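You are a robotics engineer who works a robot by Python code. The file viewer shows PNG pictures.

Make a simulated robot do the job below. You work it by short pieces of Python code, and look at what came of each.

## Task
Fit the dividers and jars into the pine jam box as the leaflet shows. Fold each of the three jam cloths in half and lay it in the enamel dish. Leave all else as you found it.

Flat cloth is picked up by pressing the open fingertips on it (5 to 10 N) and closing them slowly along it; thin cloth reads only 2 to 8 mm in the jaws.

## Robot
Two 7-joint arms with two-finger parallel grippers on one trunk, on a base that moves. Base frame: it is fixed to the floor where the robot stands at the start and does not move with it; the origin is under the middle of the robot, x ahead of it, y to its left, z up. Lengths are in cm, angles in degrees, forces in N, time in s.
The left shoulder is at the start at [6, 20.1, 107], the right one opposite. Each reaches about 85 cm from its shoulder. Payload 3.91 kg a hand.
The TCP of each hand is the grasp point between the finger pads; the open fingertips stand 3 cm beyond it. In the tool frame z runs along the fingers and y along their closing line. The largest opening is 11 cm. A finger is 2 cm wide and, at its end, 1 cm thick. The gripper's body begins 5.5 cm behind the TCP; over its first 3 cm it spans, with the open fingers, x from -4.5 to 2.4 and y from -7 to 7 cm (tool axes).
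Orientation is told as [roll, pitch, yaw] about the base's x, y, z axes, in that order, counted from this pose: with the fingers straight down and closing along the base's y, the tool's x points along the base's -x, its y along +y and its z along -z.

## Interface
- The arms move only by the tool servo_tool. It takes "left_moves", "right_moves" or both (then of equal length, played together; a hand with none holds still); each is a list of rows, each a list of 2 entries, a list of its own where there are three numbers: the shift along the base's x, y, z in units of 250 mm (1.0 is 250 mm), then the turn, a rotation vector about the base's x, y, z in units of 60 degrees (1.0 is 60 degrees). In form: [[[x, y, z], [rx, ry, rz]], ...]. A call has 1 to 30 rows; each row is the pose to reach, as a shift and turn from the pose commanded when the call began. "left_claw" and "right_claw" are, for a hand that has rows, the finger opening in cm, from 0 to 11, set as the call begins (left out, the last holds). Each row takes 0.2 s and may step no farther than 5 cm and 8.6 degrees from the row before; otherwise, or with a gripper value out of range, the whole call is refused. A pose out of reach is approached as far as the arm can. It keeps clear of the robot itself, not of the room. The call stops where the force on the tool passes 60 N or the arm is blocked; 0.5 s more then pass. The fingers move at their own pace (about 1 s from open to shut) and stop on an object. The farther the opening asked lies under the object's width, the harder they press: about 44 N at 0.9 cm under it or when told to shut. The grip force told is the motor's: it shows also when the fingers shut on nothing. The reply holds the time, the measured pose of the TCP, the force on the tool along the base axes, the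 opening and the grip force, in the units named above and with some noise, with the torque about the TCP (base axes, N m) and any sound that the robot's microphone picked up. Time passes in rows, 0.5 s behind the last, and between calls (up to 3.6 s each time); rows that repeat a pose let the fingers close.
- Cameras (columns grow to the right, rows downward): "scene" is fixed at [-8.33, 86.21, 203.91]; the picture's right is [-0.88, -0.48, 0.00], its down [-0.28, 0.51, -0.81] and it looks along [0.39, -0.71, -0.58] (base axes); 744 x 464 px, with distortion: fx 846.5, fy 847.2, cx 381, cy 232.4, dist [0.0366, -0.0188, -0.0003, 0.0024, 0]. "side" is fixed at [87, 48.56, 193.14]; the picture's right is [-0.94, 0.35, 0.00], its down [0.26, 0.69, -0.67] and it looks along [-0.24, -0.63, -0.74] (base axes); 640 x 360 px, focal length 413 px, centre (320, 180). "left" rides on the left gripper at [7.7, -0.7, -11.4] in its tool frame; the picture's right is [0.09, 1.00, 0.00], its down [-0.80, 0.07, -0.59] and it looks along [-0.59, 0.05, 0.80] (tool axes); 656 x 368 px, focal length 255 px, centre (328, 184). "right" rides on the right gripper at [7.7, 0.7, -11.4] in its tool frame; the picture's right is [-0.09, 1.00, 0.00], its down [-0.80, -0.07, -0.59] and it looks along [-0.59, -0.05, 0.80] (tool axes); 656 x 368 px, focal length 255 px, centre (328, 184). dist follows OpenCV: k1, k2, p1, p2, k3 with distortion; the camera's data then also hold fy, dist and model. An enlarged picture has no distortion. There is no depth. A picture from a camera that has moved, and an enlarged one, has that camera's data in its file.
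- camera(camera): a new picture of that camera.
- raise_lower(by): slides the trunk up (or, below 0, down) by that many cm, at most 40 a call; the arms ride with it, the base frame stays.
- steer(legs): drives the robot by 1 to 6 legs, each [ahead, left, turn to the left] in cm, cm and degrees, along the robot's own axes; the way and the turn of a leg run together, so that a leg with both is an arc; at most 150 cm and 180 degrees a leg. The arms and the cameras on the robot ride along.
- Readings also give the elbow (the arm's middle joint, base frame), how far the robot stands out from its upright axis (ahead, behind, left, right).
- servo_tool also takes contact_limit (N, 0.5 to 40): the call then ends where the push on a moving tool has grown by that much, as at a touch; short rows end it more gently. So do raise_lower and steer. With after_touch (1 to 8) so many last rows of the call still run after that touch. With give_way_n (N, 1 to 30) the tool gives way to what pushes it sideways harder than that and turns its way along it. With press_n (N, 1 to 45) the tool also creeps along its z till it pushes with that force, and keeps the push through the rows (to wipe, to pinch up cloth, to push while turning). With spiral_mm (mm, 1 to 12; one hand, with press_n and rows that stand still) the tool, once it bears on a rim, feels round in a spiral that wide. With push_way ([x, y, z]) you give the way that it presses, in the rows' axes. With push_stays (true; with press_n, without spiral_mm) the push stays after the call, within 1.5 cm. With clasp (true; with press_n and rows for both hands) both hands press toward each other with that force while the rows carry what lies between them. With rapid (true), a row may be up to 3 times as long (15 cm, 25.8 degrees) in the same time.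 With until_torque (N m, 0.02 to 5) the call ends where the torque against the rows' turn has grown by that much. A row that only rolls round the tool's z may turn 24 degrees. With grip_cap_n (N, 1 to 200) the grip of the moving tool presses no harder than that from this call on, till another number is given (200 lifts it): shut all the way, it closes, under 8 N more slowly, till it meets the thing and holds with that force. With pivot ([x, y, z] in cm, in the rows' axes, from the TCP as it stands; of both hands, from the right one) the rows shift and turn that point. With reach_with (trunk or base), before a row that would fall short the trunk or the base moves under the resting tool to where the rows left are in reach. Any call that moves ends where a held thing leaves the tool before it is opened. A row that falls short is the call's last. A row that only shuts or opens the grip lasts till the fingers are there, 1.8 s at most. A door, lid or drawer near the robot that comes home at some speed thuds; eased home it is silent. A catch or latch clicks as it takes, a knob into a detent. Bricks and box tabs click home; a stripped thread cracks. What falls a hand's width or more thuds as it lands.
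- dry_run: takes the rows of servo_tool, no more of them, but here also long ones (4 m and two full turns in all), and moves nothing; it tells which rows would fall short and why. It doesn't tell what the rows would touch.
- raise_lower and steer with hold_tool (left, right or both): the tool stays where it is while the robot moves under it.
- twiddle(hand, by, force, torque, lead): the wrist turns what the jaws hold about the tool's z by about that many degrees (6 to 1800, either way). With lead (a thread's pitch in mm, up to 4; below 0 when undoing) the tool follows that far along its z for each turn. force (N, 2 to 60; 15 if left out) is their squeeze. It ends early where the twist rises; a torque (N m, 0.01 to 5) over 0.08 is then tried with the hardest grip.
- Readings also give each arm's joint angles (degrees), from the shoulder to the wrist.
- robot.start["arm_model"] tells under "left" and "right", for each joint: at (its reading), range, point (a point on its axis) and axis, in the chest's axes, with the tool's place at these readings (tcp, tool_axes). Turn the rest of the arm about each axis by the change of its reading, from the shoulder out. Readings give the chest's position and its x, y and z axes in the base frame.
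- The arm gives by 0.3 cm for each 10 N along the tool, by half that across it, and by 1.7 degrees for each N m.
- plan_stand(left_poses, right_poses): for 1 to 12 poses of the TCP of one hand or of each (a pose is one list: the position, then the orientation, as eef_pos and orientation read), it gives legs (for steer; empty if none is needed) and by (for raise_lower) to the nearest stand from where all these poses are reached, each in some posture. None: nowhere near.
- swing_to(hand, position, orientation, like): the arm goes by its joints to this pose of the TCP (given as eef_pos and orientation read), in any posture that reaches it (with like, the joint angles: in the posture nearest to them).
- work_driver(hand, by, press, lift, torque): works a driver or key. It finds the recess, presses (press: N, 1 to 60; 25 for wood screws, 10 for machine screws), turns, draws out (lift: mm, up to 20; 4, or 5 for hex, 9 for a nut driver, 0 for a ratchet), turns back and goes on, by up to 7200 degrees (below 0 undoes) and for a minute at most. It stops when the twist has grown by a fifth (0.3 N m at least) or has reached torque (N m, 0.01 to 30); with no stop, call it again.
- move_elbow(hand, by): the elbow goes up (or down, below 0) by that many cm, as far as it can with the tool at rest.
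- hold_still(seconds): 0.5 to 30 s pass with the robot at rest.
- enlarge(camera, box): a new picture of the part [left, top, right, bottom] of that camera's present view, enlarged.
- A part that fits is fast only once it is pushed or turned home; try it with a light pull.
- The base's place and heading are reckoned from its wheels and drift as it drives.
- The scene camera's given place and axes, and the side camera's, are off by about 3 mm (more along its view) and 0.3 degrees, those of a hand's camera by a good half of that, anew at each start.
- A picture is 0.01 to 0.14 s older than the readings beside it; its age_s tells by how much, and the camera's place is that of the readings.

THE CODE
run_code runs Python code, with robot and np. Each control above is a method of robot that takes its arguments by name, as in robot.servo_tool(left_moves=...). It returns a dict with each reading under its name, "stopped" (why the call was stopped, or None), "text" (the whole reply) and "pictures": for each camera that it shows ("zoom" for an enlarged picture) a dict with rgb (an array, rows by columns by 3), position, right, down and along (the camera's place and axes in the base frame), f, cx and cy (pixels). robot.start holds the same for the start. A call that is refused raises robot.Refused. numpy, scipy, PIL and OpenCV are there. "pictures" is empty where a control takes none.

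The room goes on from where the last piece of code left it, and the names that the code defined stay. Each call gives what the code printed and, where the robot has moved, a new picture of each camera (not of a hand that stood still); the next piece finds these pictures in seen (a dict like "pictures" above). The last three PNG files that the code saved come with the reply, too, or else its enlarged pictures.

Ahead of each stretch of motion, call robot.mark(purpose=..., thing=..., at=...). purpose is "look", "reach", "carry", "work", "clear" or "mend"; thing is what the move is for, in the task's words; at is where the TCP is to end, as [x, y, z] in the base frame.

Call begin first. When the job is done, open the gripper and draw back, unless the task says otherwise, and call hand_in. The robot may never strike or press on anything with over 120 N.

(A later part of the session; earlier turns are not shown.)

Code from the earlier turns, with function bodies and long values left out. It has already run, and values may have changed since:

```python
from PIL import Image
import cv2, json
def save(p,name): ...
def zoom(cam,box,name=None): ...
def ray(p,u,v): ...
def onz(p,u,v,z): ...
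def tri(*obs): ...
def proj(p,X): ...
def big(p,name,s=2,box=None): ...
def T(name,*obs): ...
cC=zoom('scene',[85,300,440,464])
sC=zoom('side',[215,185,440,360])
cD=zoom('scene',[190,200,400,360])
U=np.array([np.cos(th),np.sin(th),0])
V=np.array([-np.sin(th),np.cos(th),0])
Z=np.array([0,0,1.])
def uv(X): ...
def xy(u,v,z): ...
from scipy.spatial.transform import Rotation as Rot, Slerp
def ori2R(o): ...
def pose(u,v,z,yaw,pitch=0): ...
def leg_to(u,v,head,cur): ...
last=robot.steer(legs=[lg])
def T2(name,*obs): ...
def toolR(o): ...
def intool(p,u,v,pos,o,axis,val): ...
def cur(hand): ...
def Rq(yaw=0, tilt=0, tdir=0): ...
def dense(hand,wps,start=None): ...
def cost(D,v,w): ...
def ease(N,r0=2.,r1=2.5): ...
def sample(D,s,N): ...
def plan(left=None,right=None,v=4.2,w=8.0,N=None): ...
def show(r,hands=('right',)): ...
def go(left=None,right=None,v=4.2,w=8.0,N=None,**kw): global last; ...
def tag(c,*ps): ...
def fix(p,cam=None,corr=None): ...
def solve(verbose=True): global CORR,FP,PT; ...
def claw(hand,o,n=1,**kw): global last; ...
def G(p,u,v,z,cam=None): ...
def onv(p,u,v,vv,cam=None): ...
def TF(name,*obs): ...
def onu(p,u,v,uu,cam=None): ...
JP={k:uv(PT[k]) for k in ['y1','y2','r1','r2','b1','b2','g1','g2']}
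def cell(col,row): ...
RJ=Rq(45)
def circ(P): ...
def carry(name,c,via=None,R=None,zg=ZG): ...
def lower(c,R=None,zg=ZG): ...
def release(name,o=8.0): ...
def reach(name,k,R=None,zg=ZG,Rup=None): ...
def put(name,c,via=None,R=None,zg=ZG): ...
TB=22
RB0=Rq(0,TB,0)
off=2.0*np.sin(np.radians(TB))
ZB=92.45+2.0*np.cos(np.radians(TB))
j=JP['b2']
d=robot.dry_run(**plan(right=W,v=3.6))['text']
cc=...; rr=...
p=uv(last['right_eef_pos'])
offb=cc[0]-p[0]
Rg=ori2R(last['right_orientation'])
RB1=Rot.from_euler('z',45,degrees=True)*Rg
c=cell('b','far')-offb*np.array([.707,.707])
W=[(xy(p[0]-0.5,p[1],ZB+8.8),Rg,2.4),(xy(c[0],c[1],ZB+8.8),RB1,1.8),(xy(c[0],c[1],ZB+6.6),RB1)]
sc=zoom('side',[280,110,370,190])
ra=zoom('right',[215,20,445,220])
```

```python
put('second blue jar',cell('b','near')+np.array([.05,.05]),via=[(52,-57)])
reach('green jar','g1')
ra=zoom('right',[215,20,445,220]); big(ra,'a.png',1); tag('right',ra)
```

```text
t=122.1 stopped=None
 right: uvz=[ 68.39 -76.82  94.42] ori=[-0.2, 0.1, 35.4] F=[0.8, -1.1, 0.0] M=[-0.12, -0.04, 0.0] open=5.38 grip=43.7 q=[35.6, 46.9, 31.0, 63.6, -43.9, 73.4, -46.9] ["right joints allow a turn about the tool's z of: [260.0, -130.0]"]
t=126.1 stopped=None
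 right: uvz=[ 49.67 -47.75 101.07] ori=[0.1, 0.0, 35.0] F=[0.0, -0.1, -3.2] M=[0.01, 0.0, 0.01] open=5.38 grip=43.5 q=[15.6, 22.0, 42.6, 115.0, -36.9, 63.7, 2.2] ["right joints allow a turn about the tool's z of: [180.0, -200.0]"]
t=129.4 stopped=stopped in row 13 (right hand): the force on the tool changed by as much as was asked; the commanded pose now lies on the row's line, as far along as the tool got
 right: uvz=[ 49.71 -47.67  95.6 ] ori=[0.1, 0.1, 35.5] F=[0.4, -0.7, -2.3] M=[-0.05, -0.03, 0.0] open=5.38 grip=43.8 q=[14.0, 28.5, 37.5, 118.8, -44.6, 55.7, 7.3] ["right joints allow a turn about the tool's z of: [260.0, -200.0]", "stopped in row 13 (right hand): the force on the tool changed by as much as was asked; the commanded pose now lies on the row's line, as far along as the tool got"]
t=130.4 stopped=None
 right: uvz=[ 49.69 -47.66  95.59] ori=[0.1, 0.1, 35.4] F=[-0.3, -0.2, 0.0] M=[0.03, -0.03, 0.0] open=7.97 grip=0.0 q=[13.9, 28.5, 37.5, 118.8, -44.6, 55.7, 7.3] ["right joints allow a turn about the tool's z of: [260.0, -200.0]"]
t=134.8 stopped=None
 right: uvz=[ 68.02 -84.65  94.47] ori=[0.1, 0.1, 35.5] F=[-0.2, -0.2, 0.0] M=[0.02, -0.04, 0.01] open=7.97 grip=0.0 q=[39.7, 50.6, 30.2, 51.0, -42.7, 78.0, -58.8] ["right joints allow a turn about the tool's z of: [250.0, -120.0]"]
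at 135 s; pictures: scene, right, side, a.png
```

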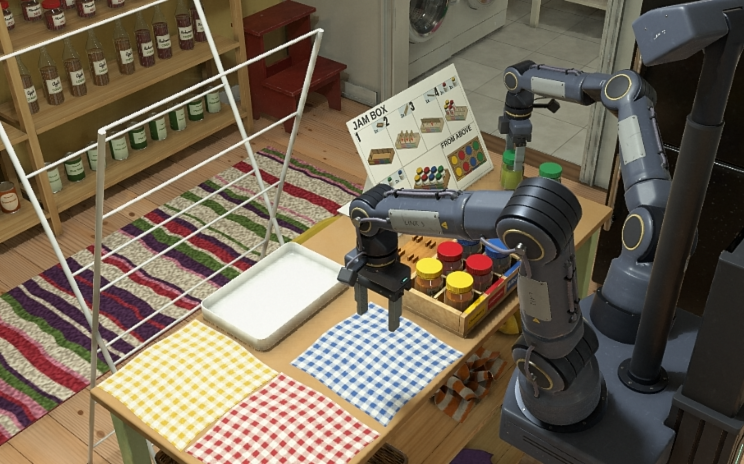

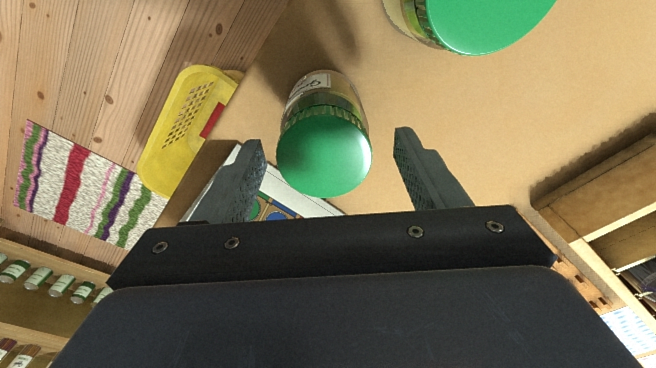

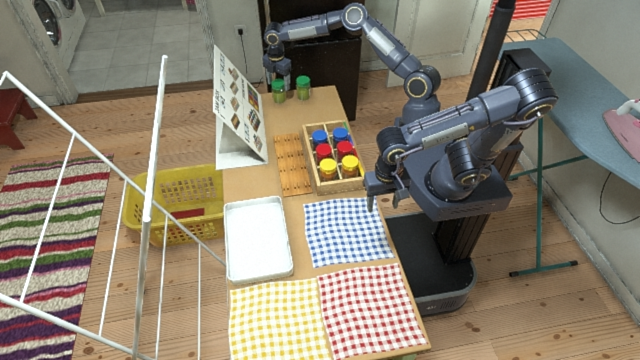

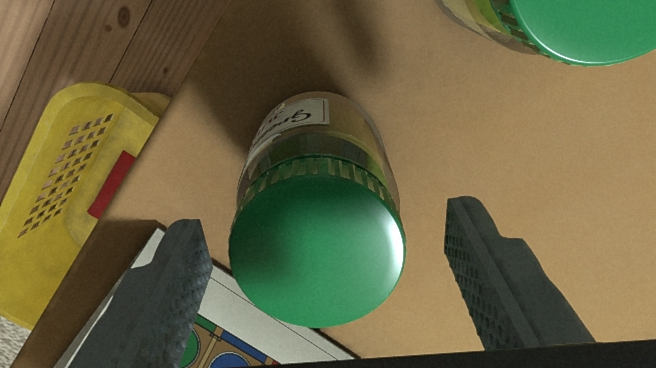

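```python
put('green jar',cell('g','far'))
reach('second green jar','g2')
ra=zoom('right',[215,20,445,220]); big(ra,'a.png',1); tag('right',ra)
```

```text
t=136.4 stopped=None
 right: uvz=[ 67.99 -84.64  94.51] ori=[-0.1, 0.2, 35.5] F=[-0.9, -0.4, 0.9] M=[0.03, 0.1, 0.03] open=5.38 grip=44.0 q=[39.7, 50.4, 30.1, 51.3, -42.8, 77.8, -58.7] ["right joints allow a turn about the tool's z of: [250.0, -120.0]"]
t=140.1 stopped=None
 right: uvz=[ 57.26 -55.35 101.  ] ori=[0.2, 0.0, 34.9] F=[-0.1, -0.2, -3.1] M=[0.03, -0.01, 0.01] open=5.38 grip=44.2 q=[22.3, 26.8, 37.2, 101.0, -38.6, 67.5, -14.0] ["right joints allow a turn about the tool's z of: [200.0, -180.0]"]
t=143.4 stopped=stopped in row 12 (right hand): the force on the tool changed by as much as was asked; the commanded pose now lies on the row's line, as far along as the tool got
 right: uvz=[ 57.18 -55.35  95.72] ori=[-0.2, 0.1, 35.4] F=[-0.2, 0.0, -3.2] M=[0.0, -0.02, 0.01] open=5.38 grip=44.0 q=[21.8, 31.5, 33.4, 104.7, -43.9, 59.9, -10.9] ["right joints allow a turn about the tool's z of: [270.0, -180.0]", "stopped in row 12 (right hand): the force on the tool changed by as much as was asked; the commanded pose now lies on the row's line, as far along as the tool got"]
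t=144.2 stopped=None
 right: uvz=[ 57.27 -55.32  95.68] ori=[-0.2, 0.1, 35.4] F=[-0.2, -0.2, 0.1] M=[0.02, -0.02, 0.01] open=7.98 grip=0.0 q=[21.8, 31.7, 33.4, 104.5, -43.9, 59.9, -10.9] ["right joints allow a turn about the tool's z of: [270.0, -180.0]"]
t=147.3 stopped=None
 right: uvz=[ 57.49 -84.93  94.46] ori=[0.0, -0.4, 35.4] F=[-0.3, -0.1, 0.0] M=[0.0, -0.04, 0.0] open=7.98 grip=0.1 q=[51.3, 34.1, 28.0, 78.9, -36.3, 64.4, -60.1] ["right joints allow a turn about the tool's z of: [290.0, -120.0]"]
at 147 s; pictures: scene, right, side, a.png
```

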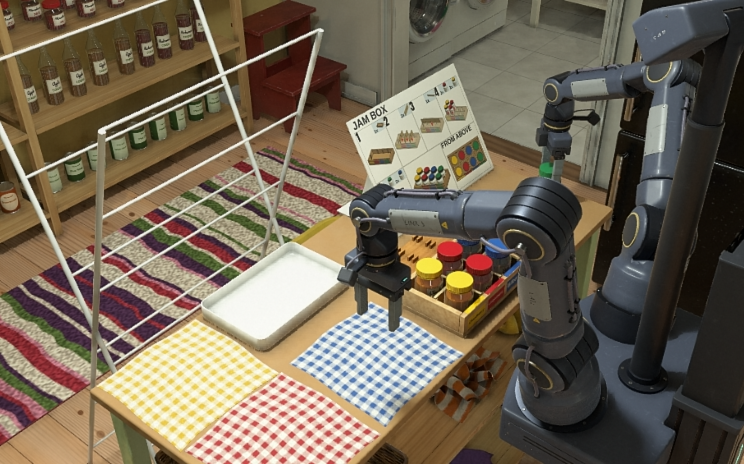

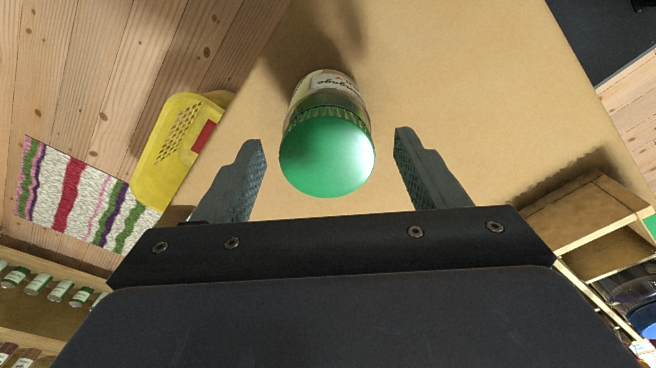

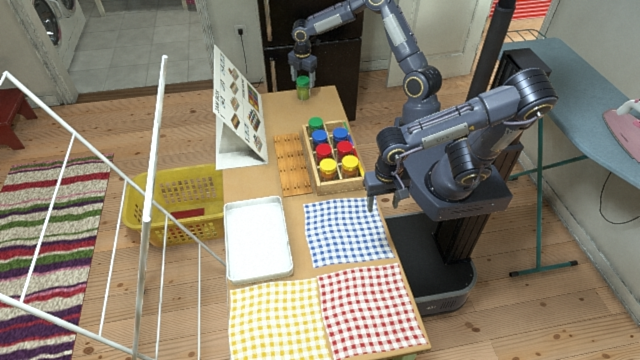

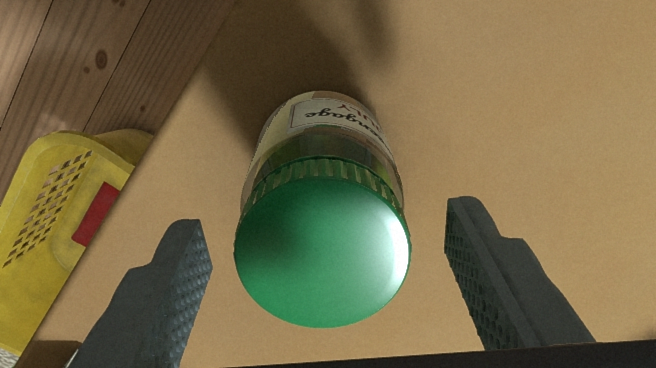

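```python
put('second green jar',cell('g','near'))
lA=zoom('left',[265,10,515,230]); big(lA,'a.png',2); tag('left',lA)
lB=zoom('left',[440,30,656,250]); big(lB,'b.png',2); tag('left',lB)
for n,p,u,v in [('blue FL',cC,857,484),('blue NL',cC,1259,747),('blue FR',sC,540,80),('blue NR',sC,837,47),('red FR',cC,820,519),('red NR',cC,1241,779),('red NL',sC,1056,654),('red FL',cC,418,851),('yel FR',cC,463,296),('yel FL',cC,48,578),('yel NL',cC,403,852),('yel NR',cC,812,524)]:
    print(n,G(p,u,v,84.3))
```

```text
t=148.5 stopped=None
 right: uvz=[ 57.54 -84.96  94.44] ori=[0.3, -0.4, 35.3] F=[0.9, -0.2, -0.1] M=[0.06, -0.08, 0.0] open=5.4 grip=43.8 q=[52.5, 34.6, 30.0, 78.5, -37.5, 65.2, -59.4] ["right joints allow a turn about the tool's z of: [290.0, -120.0]"]
t=151.6 stopped=None
 right: uvz=[ 49.59 -55.26 101.08] ori=[-0.2, 0.1, 35.3] F=[-0.2, 0.0, -3.3] M=[0.0, -0.03, 0.01] open=5.4 grip=43.8 q=[28.6, 15.0, 41.8, 116.5, -34.3, 61.7, -13.8] ["right joints allow a turn about the tool's z of: [190.0, -190.0]"]
t=154.9 stopped=stopped in row 13 (right hand): the force on the tool changed by as much as was asked; the commanded pose now lies on the row's line, as far along as the tool got
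 right: uvz=[ 49.66 -55.38  95.67] ori=[-0.2, 0.1, 35.4] F=[-0.2, -0.2, -3.3] M=[0.02, -0.03, 0.0] open=5.4 grip=44.0 q=[27.2, 21.8, 37.0, 120.3, -42.5, 53.7, -8.0] ["right joints allow a turn about the tool's z of: [280.0, -180.0]", "stopped in row 13 (right hand): the force on the tool changed by as much as was asked; the commanded pose now lies on the row's line, as far along as the tool got"]
t=155.4 stopped=None
 right: uvz=[ 49.69 -55.45  95.63] ori=[-0.2, 0.1, 35.3] F=[-0.3, -0.2, -0.1] M=[0.03, -0.04, 0.01] open=7.99 grip=0.0 q=[27.2, 21.9, 37.0, 120.2, -42.5, 53.6, -8.1] ["right joints allow a turn about the tool's z of: [280.0, -180.0]"]
blue FL [67.7  -0.38 84.3 ]
blue NL [42.69  0.51 84.3 ]
blue FR [ 67.12 -25.25  84.3 ]
blue NR [ 42.07 -24.23  84.3 ]
red FR [67.46  2.39 84.3 ]
red NR [42.19  2.41 84.3 ]
red NL [42.08 27.26 84.3 ]
red FL [67.11 27.21 84.3 ]
yel FR [92.59  2.24 84.3 ]
yel FL [92.71 27.25 84.3 ]
yel NL [67.57 27.65 84.3 ]
yel NR [67.53  2.86 84.3 ]
at 155 s; pictures: scene, right, side, a.png, b.png
```

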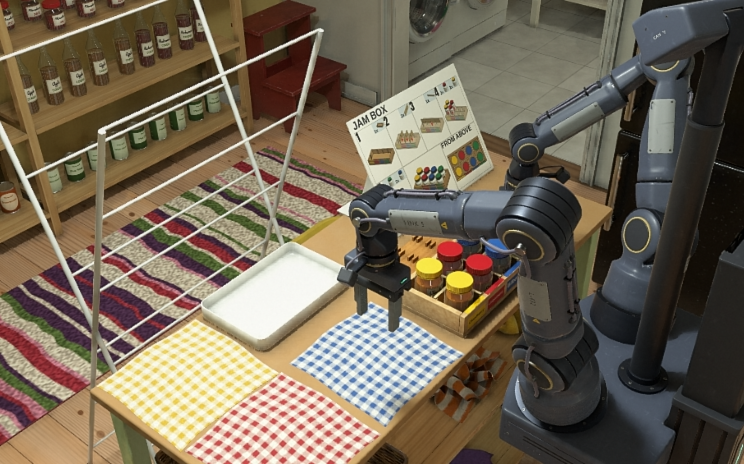

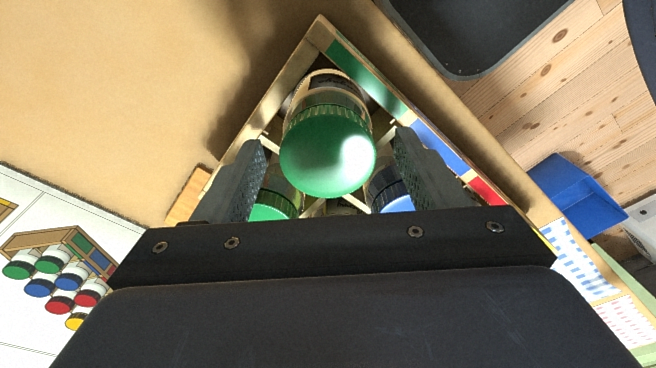

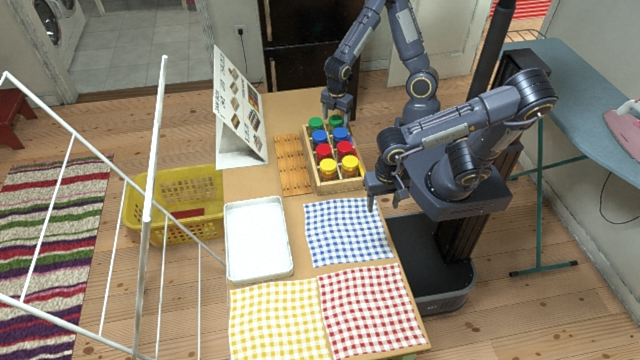

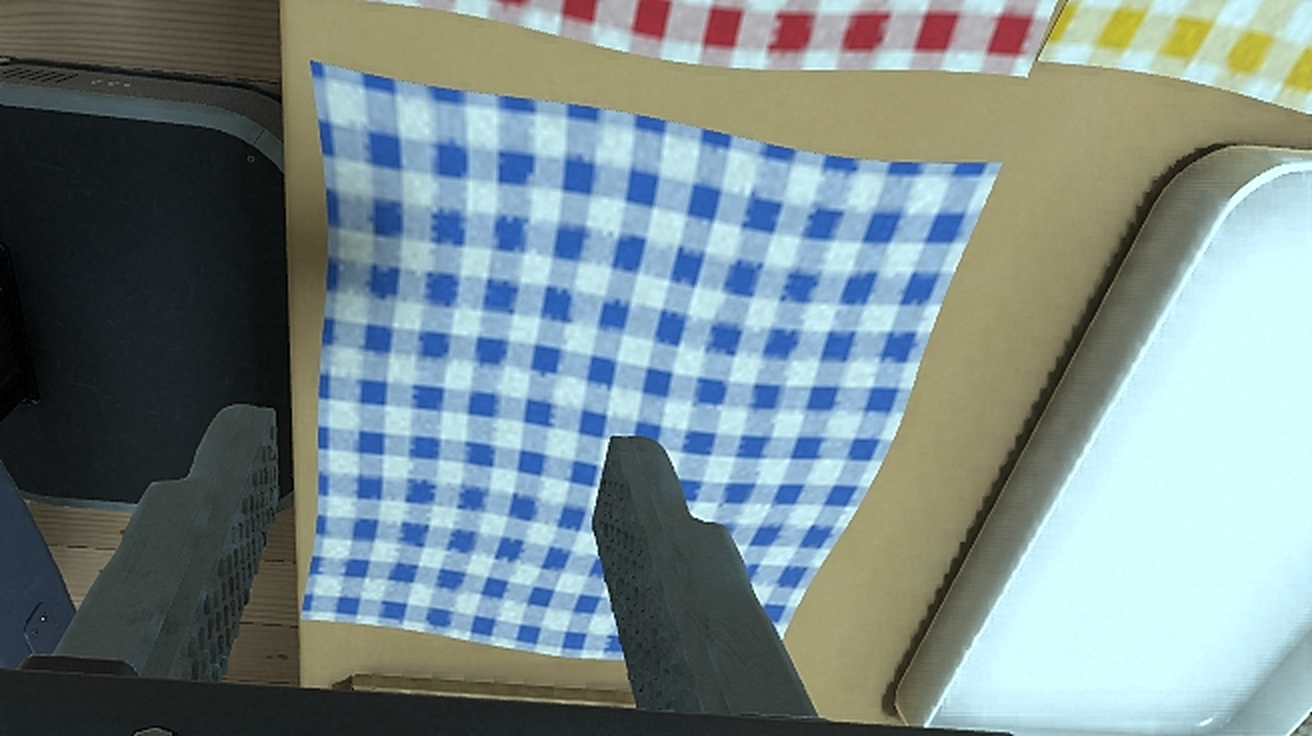

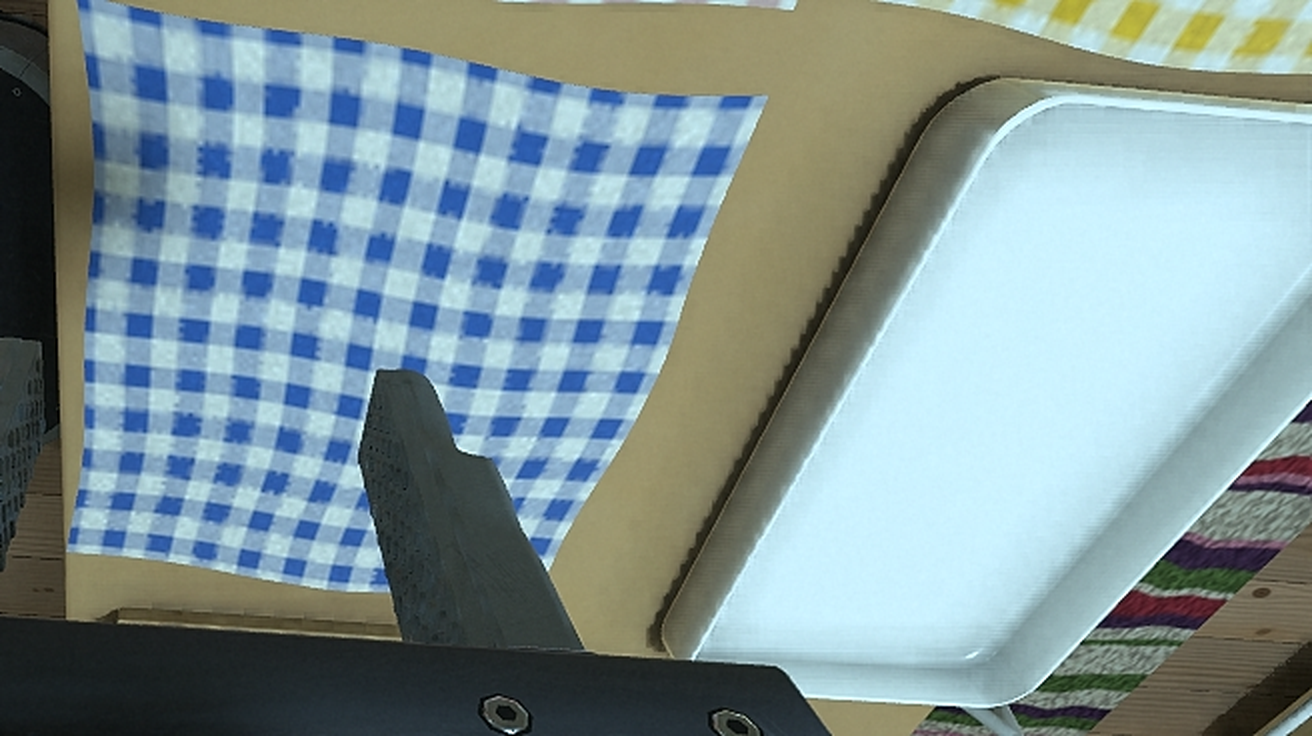

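```python
def top(p,z,u0=38,u1=98,v0=-34,v1=32,s=14,cam=None,grid=True,off=(0,0)):
    q=fix(p,cam)
    vs=np.arange(v1,v0,-1/s); us=np.arange(u1,u0,-1/s)
    VV,UU=np.meshgrid(vs,us); X=UU[...,None]*U+VV[...,None]*V+z*Z-q['position']
    d=X@q['along']; mx=(q['cx']+q['f']*(X@q['right'])/d-0.5).astype(np.float32); my=(q['cy']+q['f']*(X@q['down'])/d-0.5).astype(np.float32)
    im=cv2.remap(np.asarray(p['rgb']).astype(np.uint8),mx,my,cv2.INTER_CUBIC)
    if grid:
        for u in range(int(np.ceil(u0/5))*5,int(u1)+1,5):
            y=int((u1-u)*s); cv2.line(im,(0,y),(12,y),(0,0,0),1); cv2.putText(im,str(u),(14,y+4),0,0.4,(0,0,0),1)
            for v in range(int(np.ceil(v0/5))*5,int(v1)+1,5):
                x=int((v1-v)*s); cv2.circle(im,(x,y),1,(0,0,0),-1)
        for v in range(int(np.ceil(v0/5))*5,int(v1)+1,5):
            x=int((v1-v)*s); cv2.putText(im,str(v),(x-8,14),0,0.4,(0,0,0),1)
    return im
Image.fromarray(top(cC,84.3)).save('a.png'); Image.fromarray(top(sC,84.3)).save('b.png')
for z in (86.8,87.2,87.6):
    print(z,'near rim',G(lB,850,360,z),G(cD,800,625,z),G(sC,478,220,z),'far rim',G(lB,1190,535,z),G(cD,450,418,z),G(sC,221,230,z))
    print('   left rim',G(lB,1200,112,z),G(cD,370,717,z),G(sC,360,367,z),'right rim',G(lB,900,700,z),G(cD,900,318,z),G(sC,330,60,z))
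```

```text
86.8 near rim [74.33 -9.32 86.8 ] [ 74.74 -12.61  86.8 ] [ 74.05 -10.7   86.8 ] far rim [ 94.76 -16.45  86.8 ] [ 93.59 -13.2   86.8 ] [ 93.08 -13.31  86.8 ]
   left rim [81.29  0.62 86.8 ] [83.36  0.61 86.8 ] [83.83  0.09 86.8 ] right rim [ 87.75 -28.56  86.8 ] [ 84.25 -28.74  86.8 ] [ 83.85 -28.41  86.8 ]
87.2 near rim [73.99 -9.15 87.2 ] [ 74.41 -12.28  87.2 ] [ 74.07 -10.43  87.2 ] far rim [ 94.17 -16.19  87.2 ] [ 93.19 -12.87  87.2 ] [ 93.02 -13.03  87.2 ]
   left rim [80.86  0.66 87.2 ] [83.   0.9 87.2] [83.81  0.33 87.2 ] right rim [ 87.24 -28.15  87.2 ] [ 83.88 -28.35  87.2 ] [ 83.83 -28.07  87.2 ]
87.6 near rim [73.66 -8.99 87.6 ] [ 74.07 -11.95  87.6 ] [ 74.08 -10.15  87.6 ] far rim [ 93.57 -15.94  87.6 ] [ 92.8  -12.54  87.6 ] [ 92.97 -12.74  87.6 ]
   left rim [80.44  0.7  87.6 ] [82.64  1.18 87.6 ] [83.79  0.56 87.6 ] right rim [ 86.74 -27.75  87.6 ] [ 83.52 -27.97  87.6 ] [ 83.8  -27.72  87.6 ]
at 155 s; pictures: a.png, b.png
```

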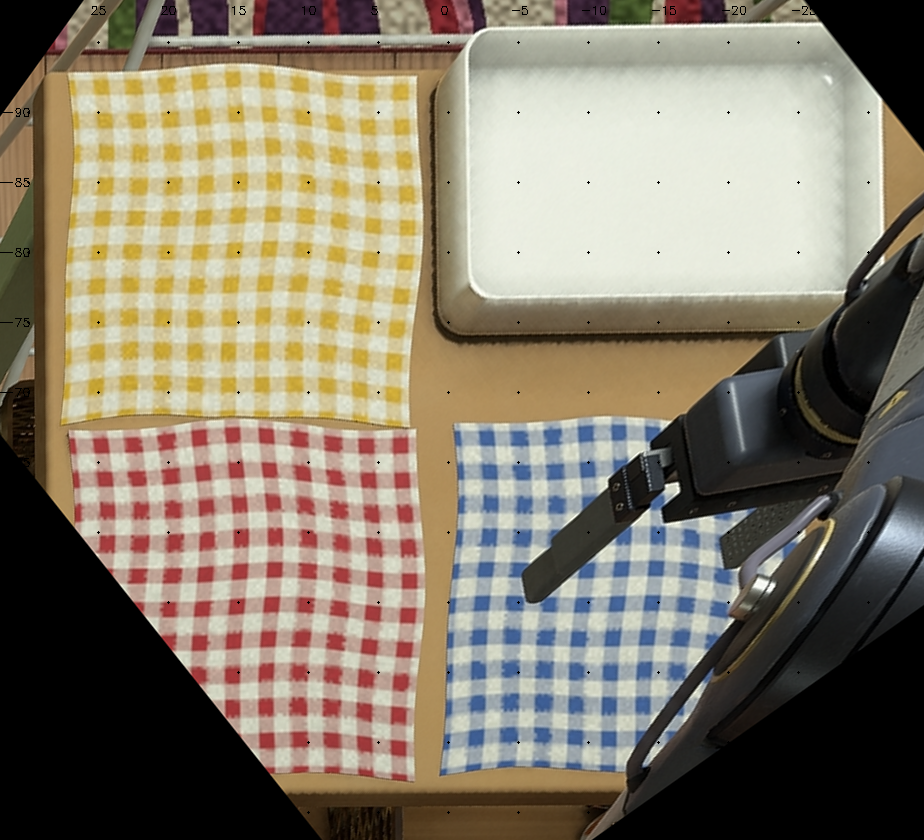

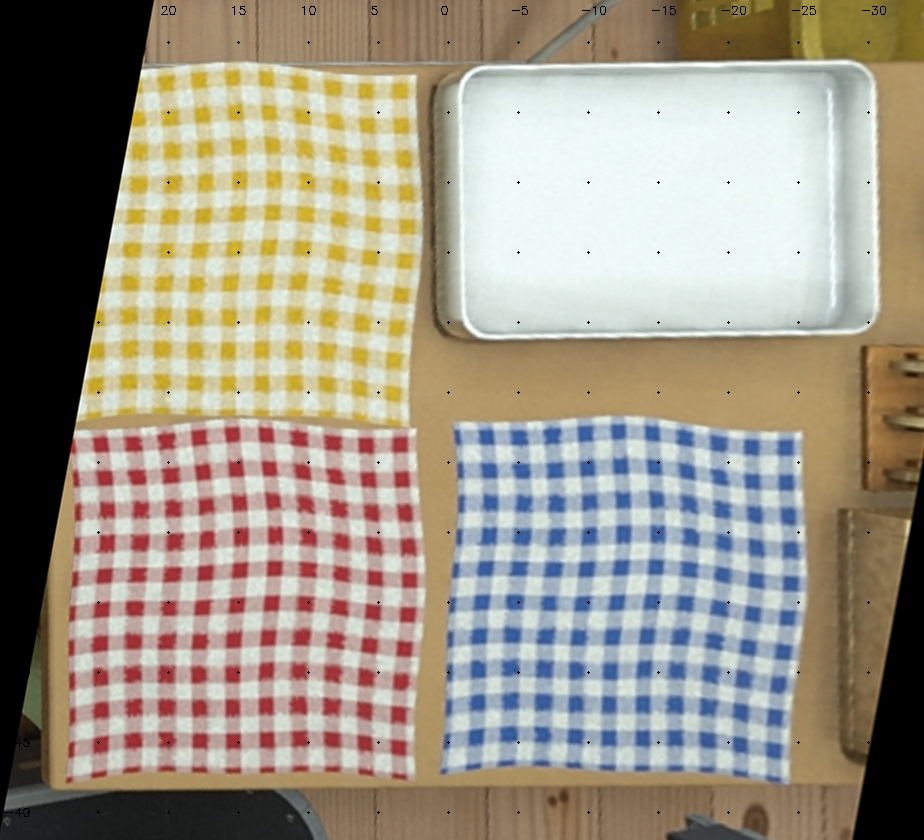

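```python
p=uv(last['right_eef_pos'])
robot.mark(purpose='clear',thing='second green jar',at=list(xy(51.5,-62,103)))
go(right=[(xy(p[0],p[1],100.5),RJ,1.5),(xy(51.5,-62,103),Rq(90))],v=3.5)
cu=last['robot x, y, heading']; lg=leg_to(15.3,5,-9.7,cu); print(cu,lg)
robot.mark(purpose='reach',thing='blue jam cloth',at=list(xy(54.5,-23,103)))
last=robot.steer(legs=[lg],hold_tool='left'); print(last['text']); show(last,['left','right'])
```

```text
t=157.9 stopped=None
 right: uvz=[ 51.53 -62.03 103.02] ori=[0.1, -0.2, 80.5] F=[-0.2, 0.0, -0.1] M=[0.0, -0.03, 0.0] open=7.99 grip=0.0 q=[41.0, 13.5, 44.2, 109.0, -32.3, 66.0, -73.5] ["right joints allow a turn about the tool's z of: [250.0, -130.0]"]
[6.57, -35.76, -10.2] [2.627941995766983, 39.15374427099839, 0.5]
time: 168.5
left_eef_pos: [46.19, -11.98, 107.11]
left_orientation: [-0.3, 0.0, -99.0]
left_force: [0.0, -0.2, 0.5]
left_moment: [0.02, 0.0, 0.0]
left_opening: 6.03
left_grip_force: 0.0
left_joint angles: [-39.8, 31.2, 14.1, 97.1, -20.2, 70.3, -27.1]
left_elbow: [37.1, 16.09, 138.2]
right_eef_pos: [49.17, -33.78, 102.99]
right_orientation: [0.1, -0.2, 81.5]
right_force: [0.1, -0.2, 0.0]
right_moment: [0.02, 0.02, 0.0]
right_opening: 7.99
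right_grip_force: 0.1
right_joint angles: [41.0, 13.5, 44.2, 109.1, -32.3, 66.0, -73.4]
right_elbow: [20.9, -37.8, 136.3]
trunk travel left (down, up): [-51.6, 7.4]
robot x, y, heading: [14.49, 0.08, -9.3]
stands out: [45.0, 29.0, 30.0, 44.0]
chest position: [14.92, -0.23, 107.17]
chest axes: [[0.9875, -0.1578, -0.0014], [0.1578, 0.9875, 0.0009], [0.0013, -0.0011, 1.0]]
stops so far: 1
stopped in leg 1: the robot was blocked (the scanner: something stands in the base's way); the commanded pose is now the measured one
t=168.5 stopped=stopped in leg 1: the robot was blocked (the scanner: something stands in the base's way); the commanded pose is now the measured one
 left: uvz=[ 47.55  -4.03 107.11] ori=[-0.3, 0.0, -99.0] F=[0.0, -0.2, 0.5] M=[0.02, 0.0, 0.0] open=6.03 grip=0.0 q=[-39.8, 31.2, 14.1, 97.1, -20.2, 70.3, -27.1]
 right: uvz=[ 54.16 -25.01 102.99] ori=[0.1, -0.2, 81.5] F=[0.1, -0.2, 0.0] M=[0.02, 0.02, 0.0] open=7.99 grip=0.1 q=[41.0, 13.5, 44.2, 109.1, -32.3, 66.0, -73.4] ['stops so far: 1', "stopped in leg 1: the robot was blocked (the scanner: something stands in the base's way); the commanded pose is now the measured one"]
at 168 s; pictures: scene, right, left, side
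```

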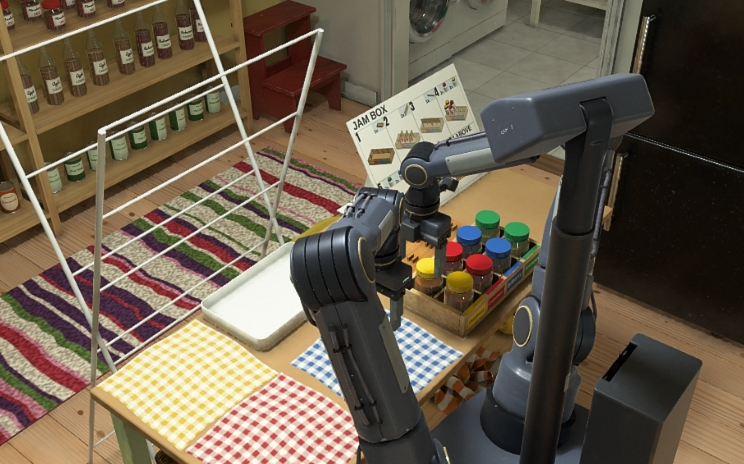

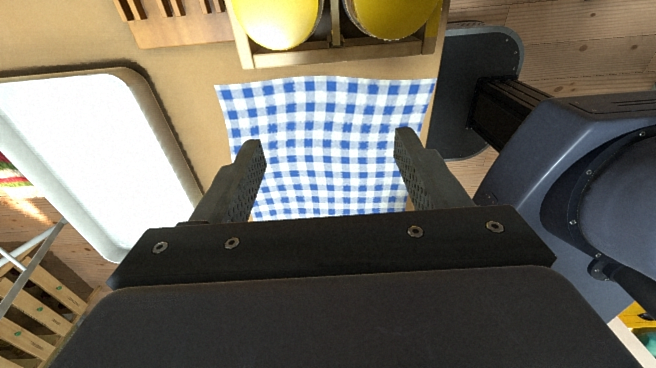

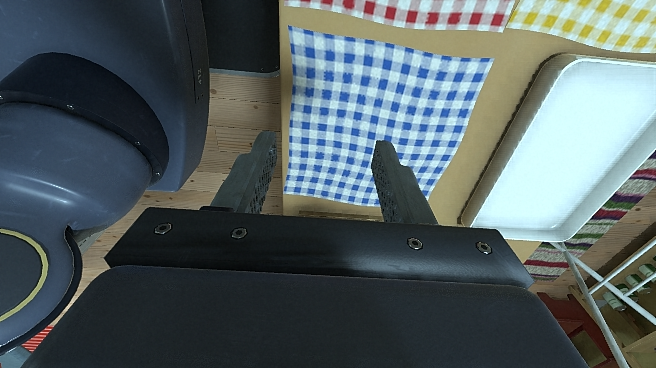

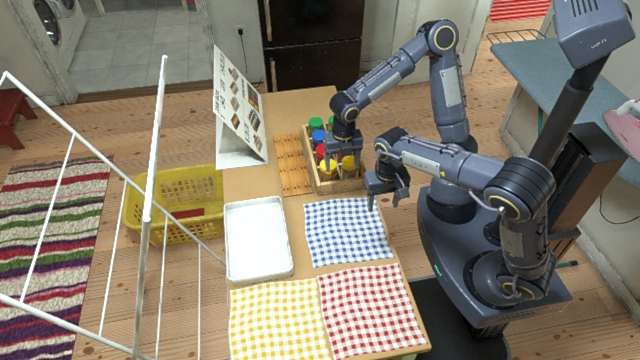

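```python
lA=zoom('left',[265,10,515,230]); big(lA,'a.png',2); tag('left',lA)
rA=zoom('right',[190,30,460,230]); big(rA,'b.png',2); tag('right',rA)
rB=zoom('right',[0,40,230,280]); tag('right',rB)
lB=zoom('left',[440,30,656,250]); tag('left',lB)
Image.fromarray(np.hstack([top(lB,87.5,68,98,-34,6,16),top(rB,87.5,68,98,-34,6,16)])).save('c.png')
```

```text
at 168 s; pictures: a.png, b.png, c.png
```

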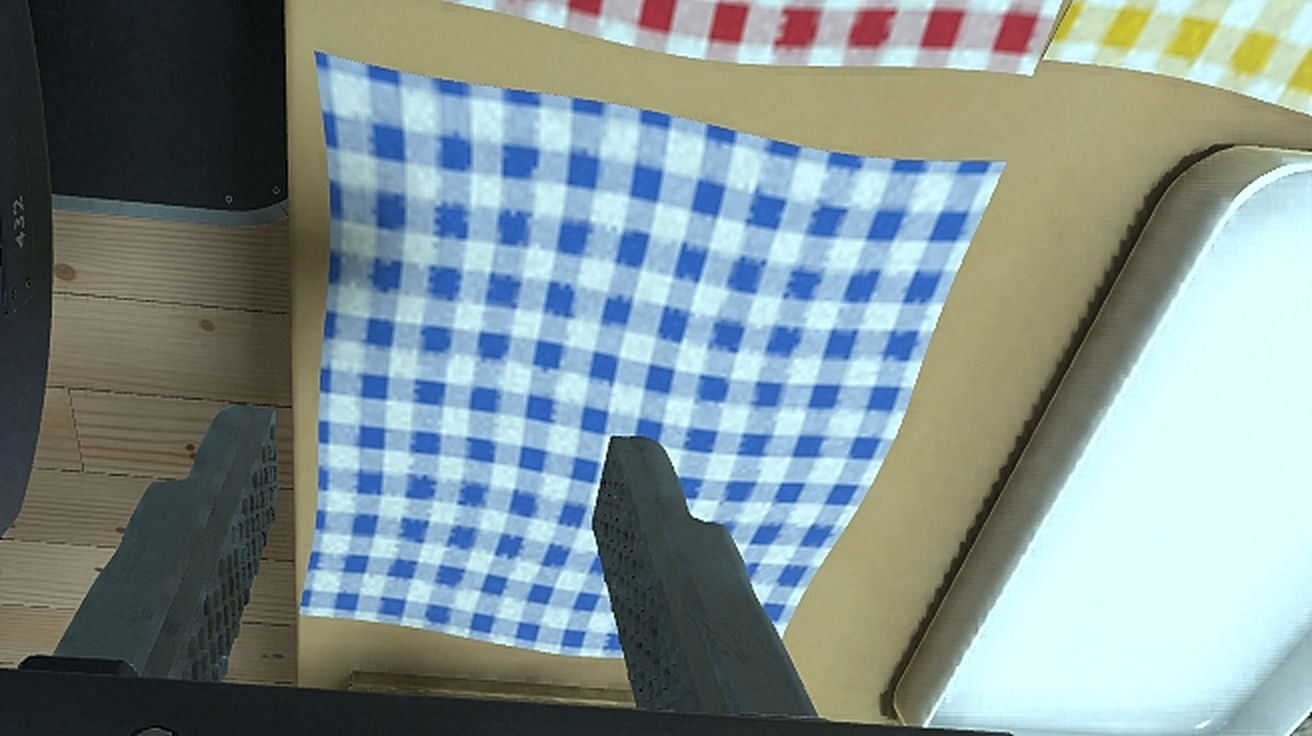

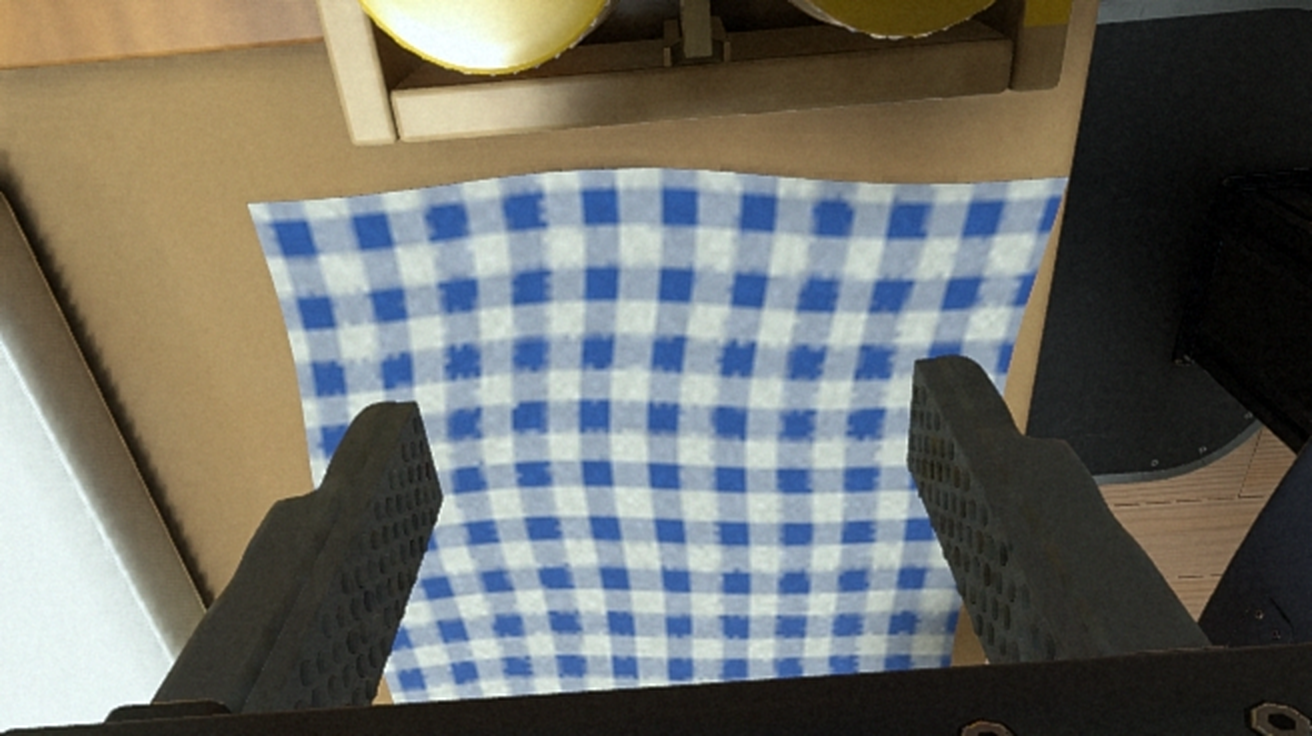

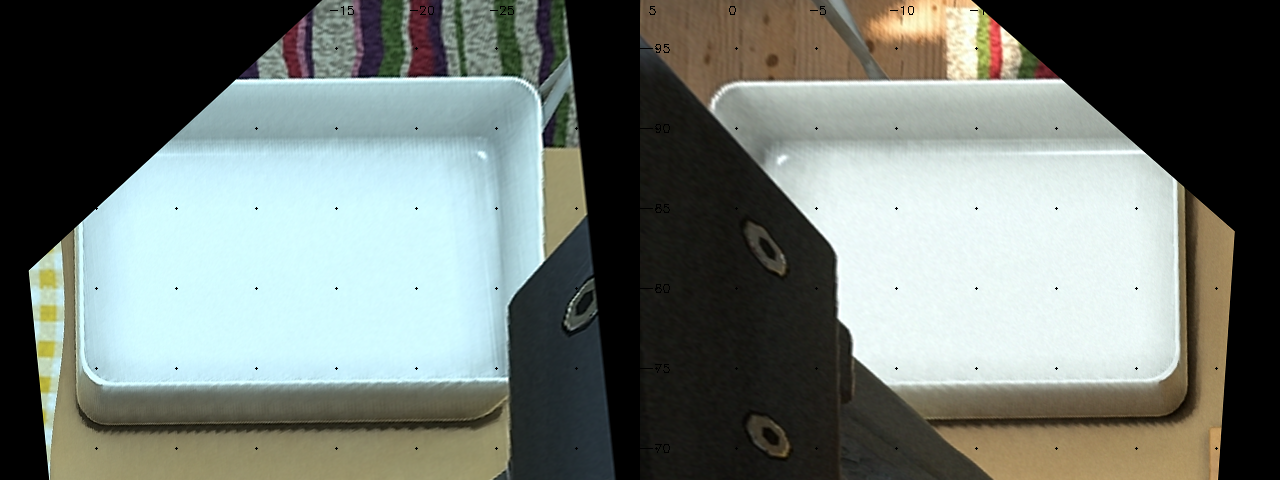

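```python
print('NL',G(lA,315,51,84.3),'FL',G(lA,1006,162,84.3),'NR',G(lA,301,613,84.3),G(rA,1066,178,84.3),'FR',G(rA,248,205,84.3),'redFR',G(lA,1033,75,84.3),'yelNR',G(lA,1042,60,84.3))
print('ref NL 42.69 0.51  FL 67.7 -0.38 NR 42.07 -24.23 FR 67.12 -25.25 redFR 67.46 2.39 yelNR 67.53 2.86')
Image.fromarray(np.hstack([top(lA,84.3,38,72,-30,6,18),top(rA,84.3,38,72,-30,6,18)])).save('a.png')
def TCPfromF(u,v,z,t): return xy(u-2.9*np.sin(np.radians(t)),v,z+2.9*np.cos(np.radians(t)))
def RLh(t=0,y=0): return Rq(-90+y,t,0)
def RRh(t=0,y=0): return Rq(90+y,t,0)
def longrows(hand,poses):
    p0,r0=cur(hand); return [[list(map(float,(p-p0)/25)),list(map(float,(r*r0.inv()).as_rotvec(degrees=True)/60))] for p,r in poses]
seq=[(55,-12.5,84.3,0),(58,-12.5,99,10),(91,-13.5,99,40),(91,-13.5,95,40),(80,-13.5,87,40),(70,-13.5,97,30),(55,14.5,92,0),(55,14.5,84.3,0),(80,14.5,92,0),(80,14.5,84.3,0),(80,14.5,98,20),(91,-13.5,99,40)]
r=robot.dry_run(left_moves=longrows('left',[(TCPfromF(u,v+10,z,t),RLh(t)) for u,v,z,t in seq]),right_moves=longrows('right',[(TCPfromF(u,v-10,z,t),RRh(t)) for u,v,z,t in seq])); print(r['text'])
```

```text
NL [42.51  0.63 84.3 ] FL [67.67 -0.37 84.3 ] NR [ 41.92 -24.12  84.3 ] [ 41.84 -24.12  84.3 ] FR [ 66.92 -25.04  84.3 ] redFR [67.28  2.35 84.3 ] yelNR [67.36  2.81 84.3 ]
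ref NL 42.69 0.51  FL 67.7 -0.38 NR 42.07 -24.23 FR 67.12 -25.25 redFR 67.46 2.39 yelNR 67.53 2.86
every row is in reach
at 168 s; pictures: scene, side, a.png
```

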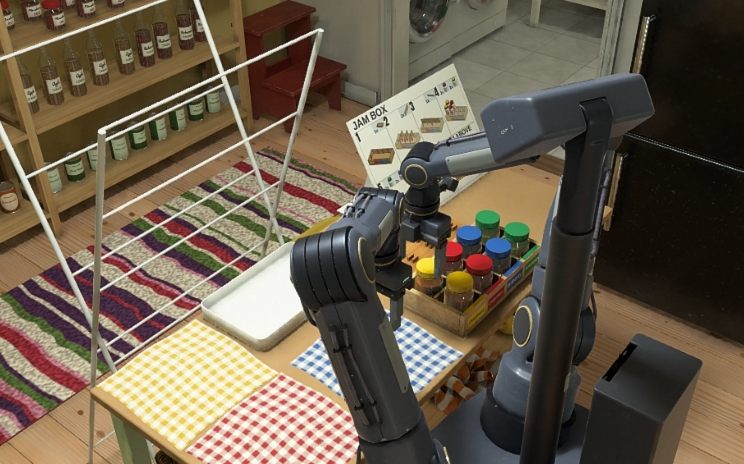

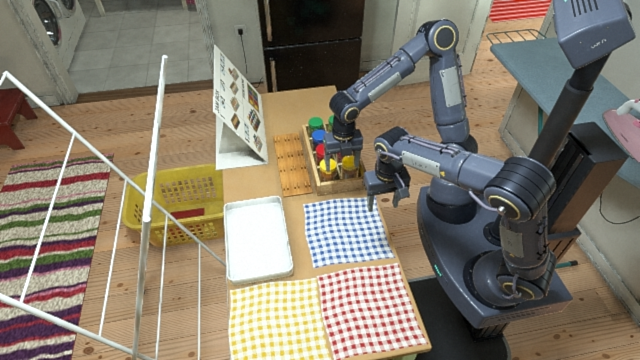

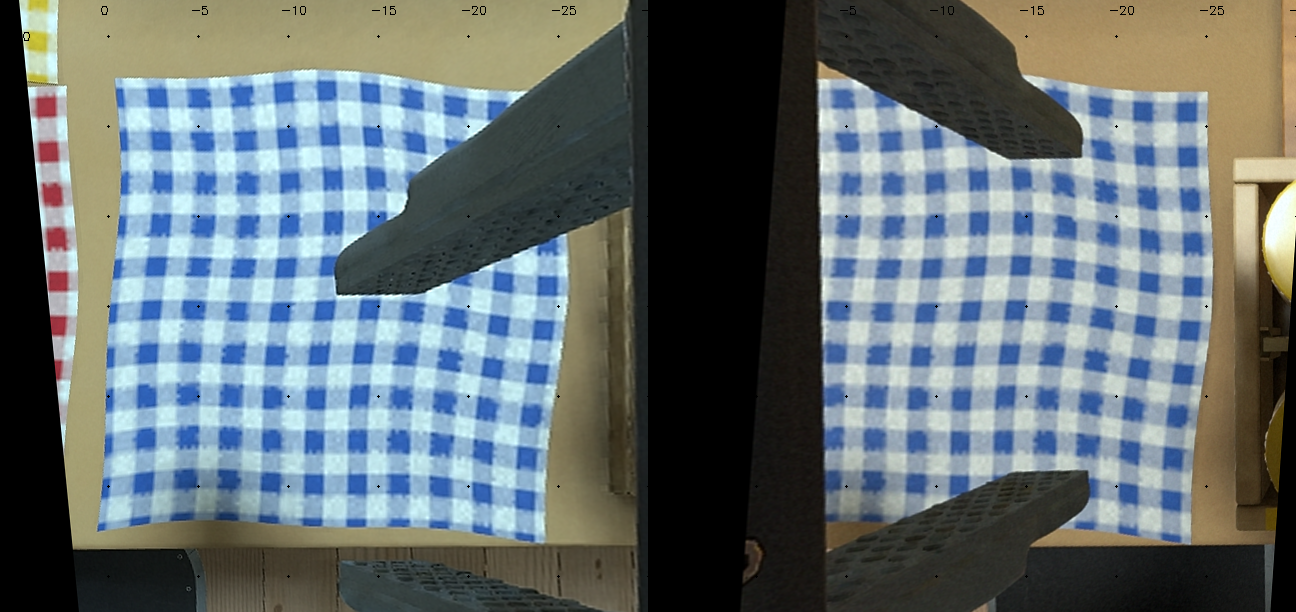

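```python
def both(n=1,lc=None,rc=None,**kw):
    global last
    z=[[[0,0,0],[0,0,0]]]*n; a={}
    if lc is not None: a['left_claw']=lc
    if rc is not None: a['right_claw']=rc
    last=robot.servo_tool(left_moves=z,right_moves=z,**a,**kw); show(last,['left','right']); return last
PL=np.array([55.28,-2.8]); PR=np.array([54.5,-22.7]); YW=-2
robot.mark(purpose='reach',thing='blue jam cloth',at=list(xy(*PR,87.3)))
go(left=[(xy(*PL,93),RLh(0,YW),3),(xy(*PL,87.7),RLh(0,YW))],right=[(xy(*PR,96),RRh(0,YW),3),(xy(*PR,87.7),RRh(0,YW))],v=2.6,left_claw=5.0,right_claw=5.0)
robot.mark(purpose='work',thing='blue jam cloth',at=list(xy(*PR,87.2)))
both(6,press_n=7)
sc=zoom('side',[290,170,420,280]); big(sc,'b.png',2); tag('side',sc)
```

```text
t=171.9 stopped=None
 left: uvz=[55.26 -2.68 87.76] ori=[0.0, -0.3, -101.7] F=[0.0, -0.3, 0.3] M=[0.04, 0.0, 0.0] open=5.03 grip=0.0 q=[-30.6, 54.3, 6.3, 97.7, -31.2, 44.4, -32.3]
 right: uvz=[ 54.47 -22.61  87.73] ori=[0.2, -0.1, 78.6] F=[-0.3, 0.2, 0.2] M=[-0.03, -0.03, 0.01] open=5.0 grip=0.1 q=[33.0, 34.2, 31.5, 117.3, -56.3, 46.3, -49.0] ["left joints allow a turn about the tool's z of: [160.0, -270.0]", "right joints allow a turn about the tool's z of: [320.0, -130.0]", 'stops so far: 1']
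t=173.2 stopped=None
 left: uvz=[55.31 -2.69 87.14] ori=[0.1, -0.2, -101.7] F=[1.5, 0.2, 7.0] M=[0.08, -0.03, -0.02] open=5.03 grip=0.1 q=[-30.6, 55.2, 5.9, 97.5, -31.6, 43.5, -32.0]
 right: uvz=[ 54.52 -22.62  87.13] ori=[0.1, 0.2, 78.3] F=[-1.7, -1.0, 8.5] M=[-0.12, -0.06, 0.04] open=5.0 grip=0.0 q=[32.5, 35.2, 30.5, 117.2, -57.7, 45.5, -47.6] ["left joints allow a turn about the tool's z of: [160.0, -270.0]", "right joints allow a turn about the tool's z of: [320.0, -130.0]", 'stops so far: 1']
at 173 s; pictures: scene, right, left, side, b.png
```

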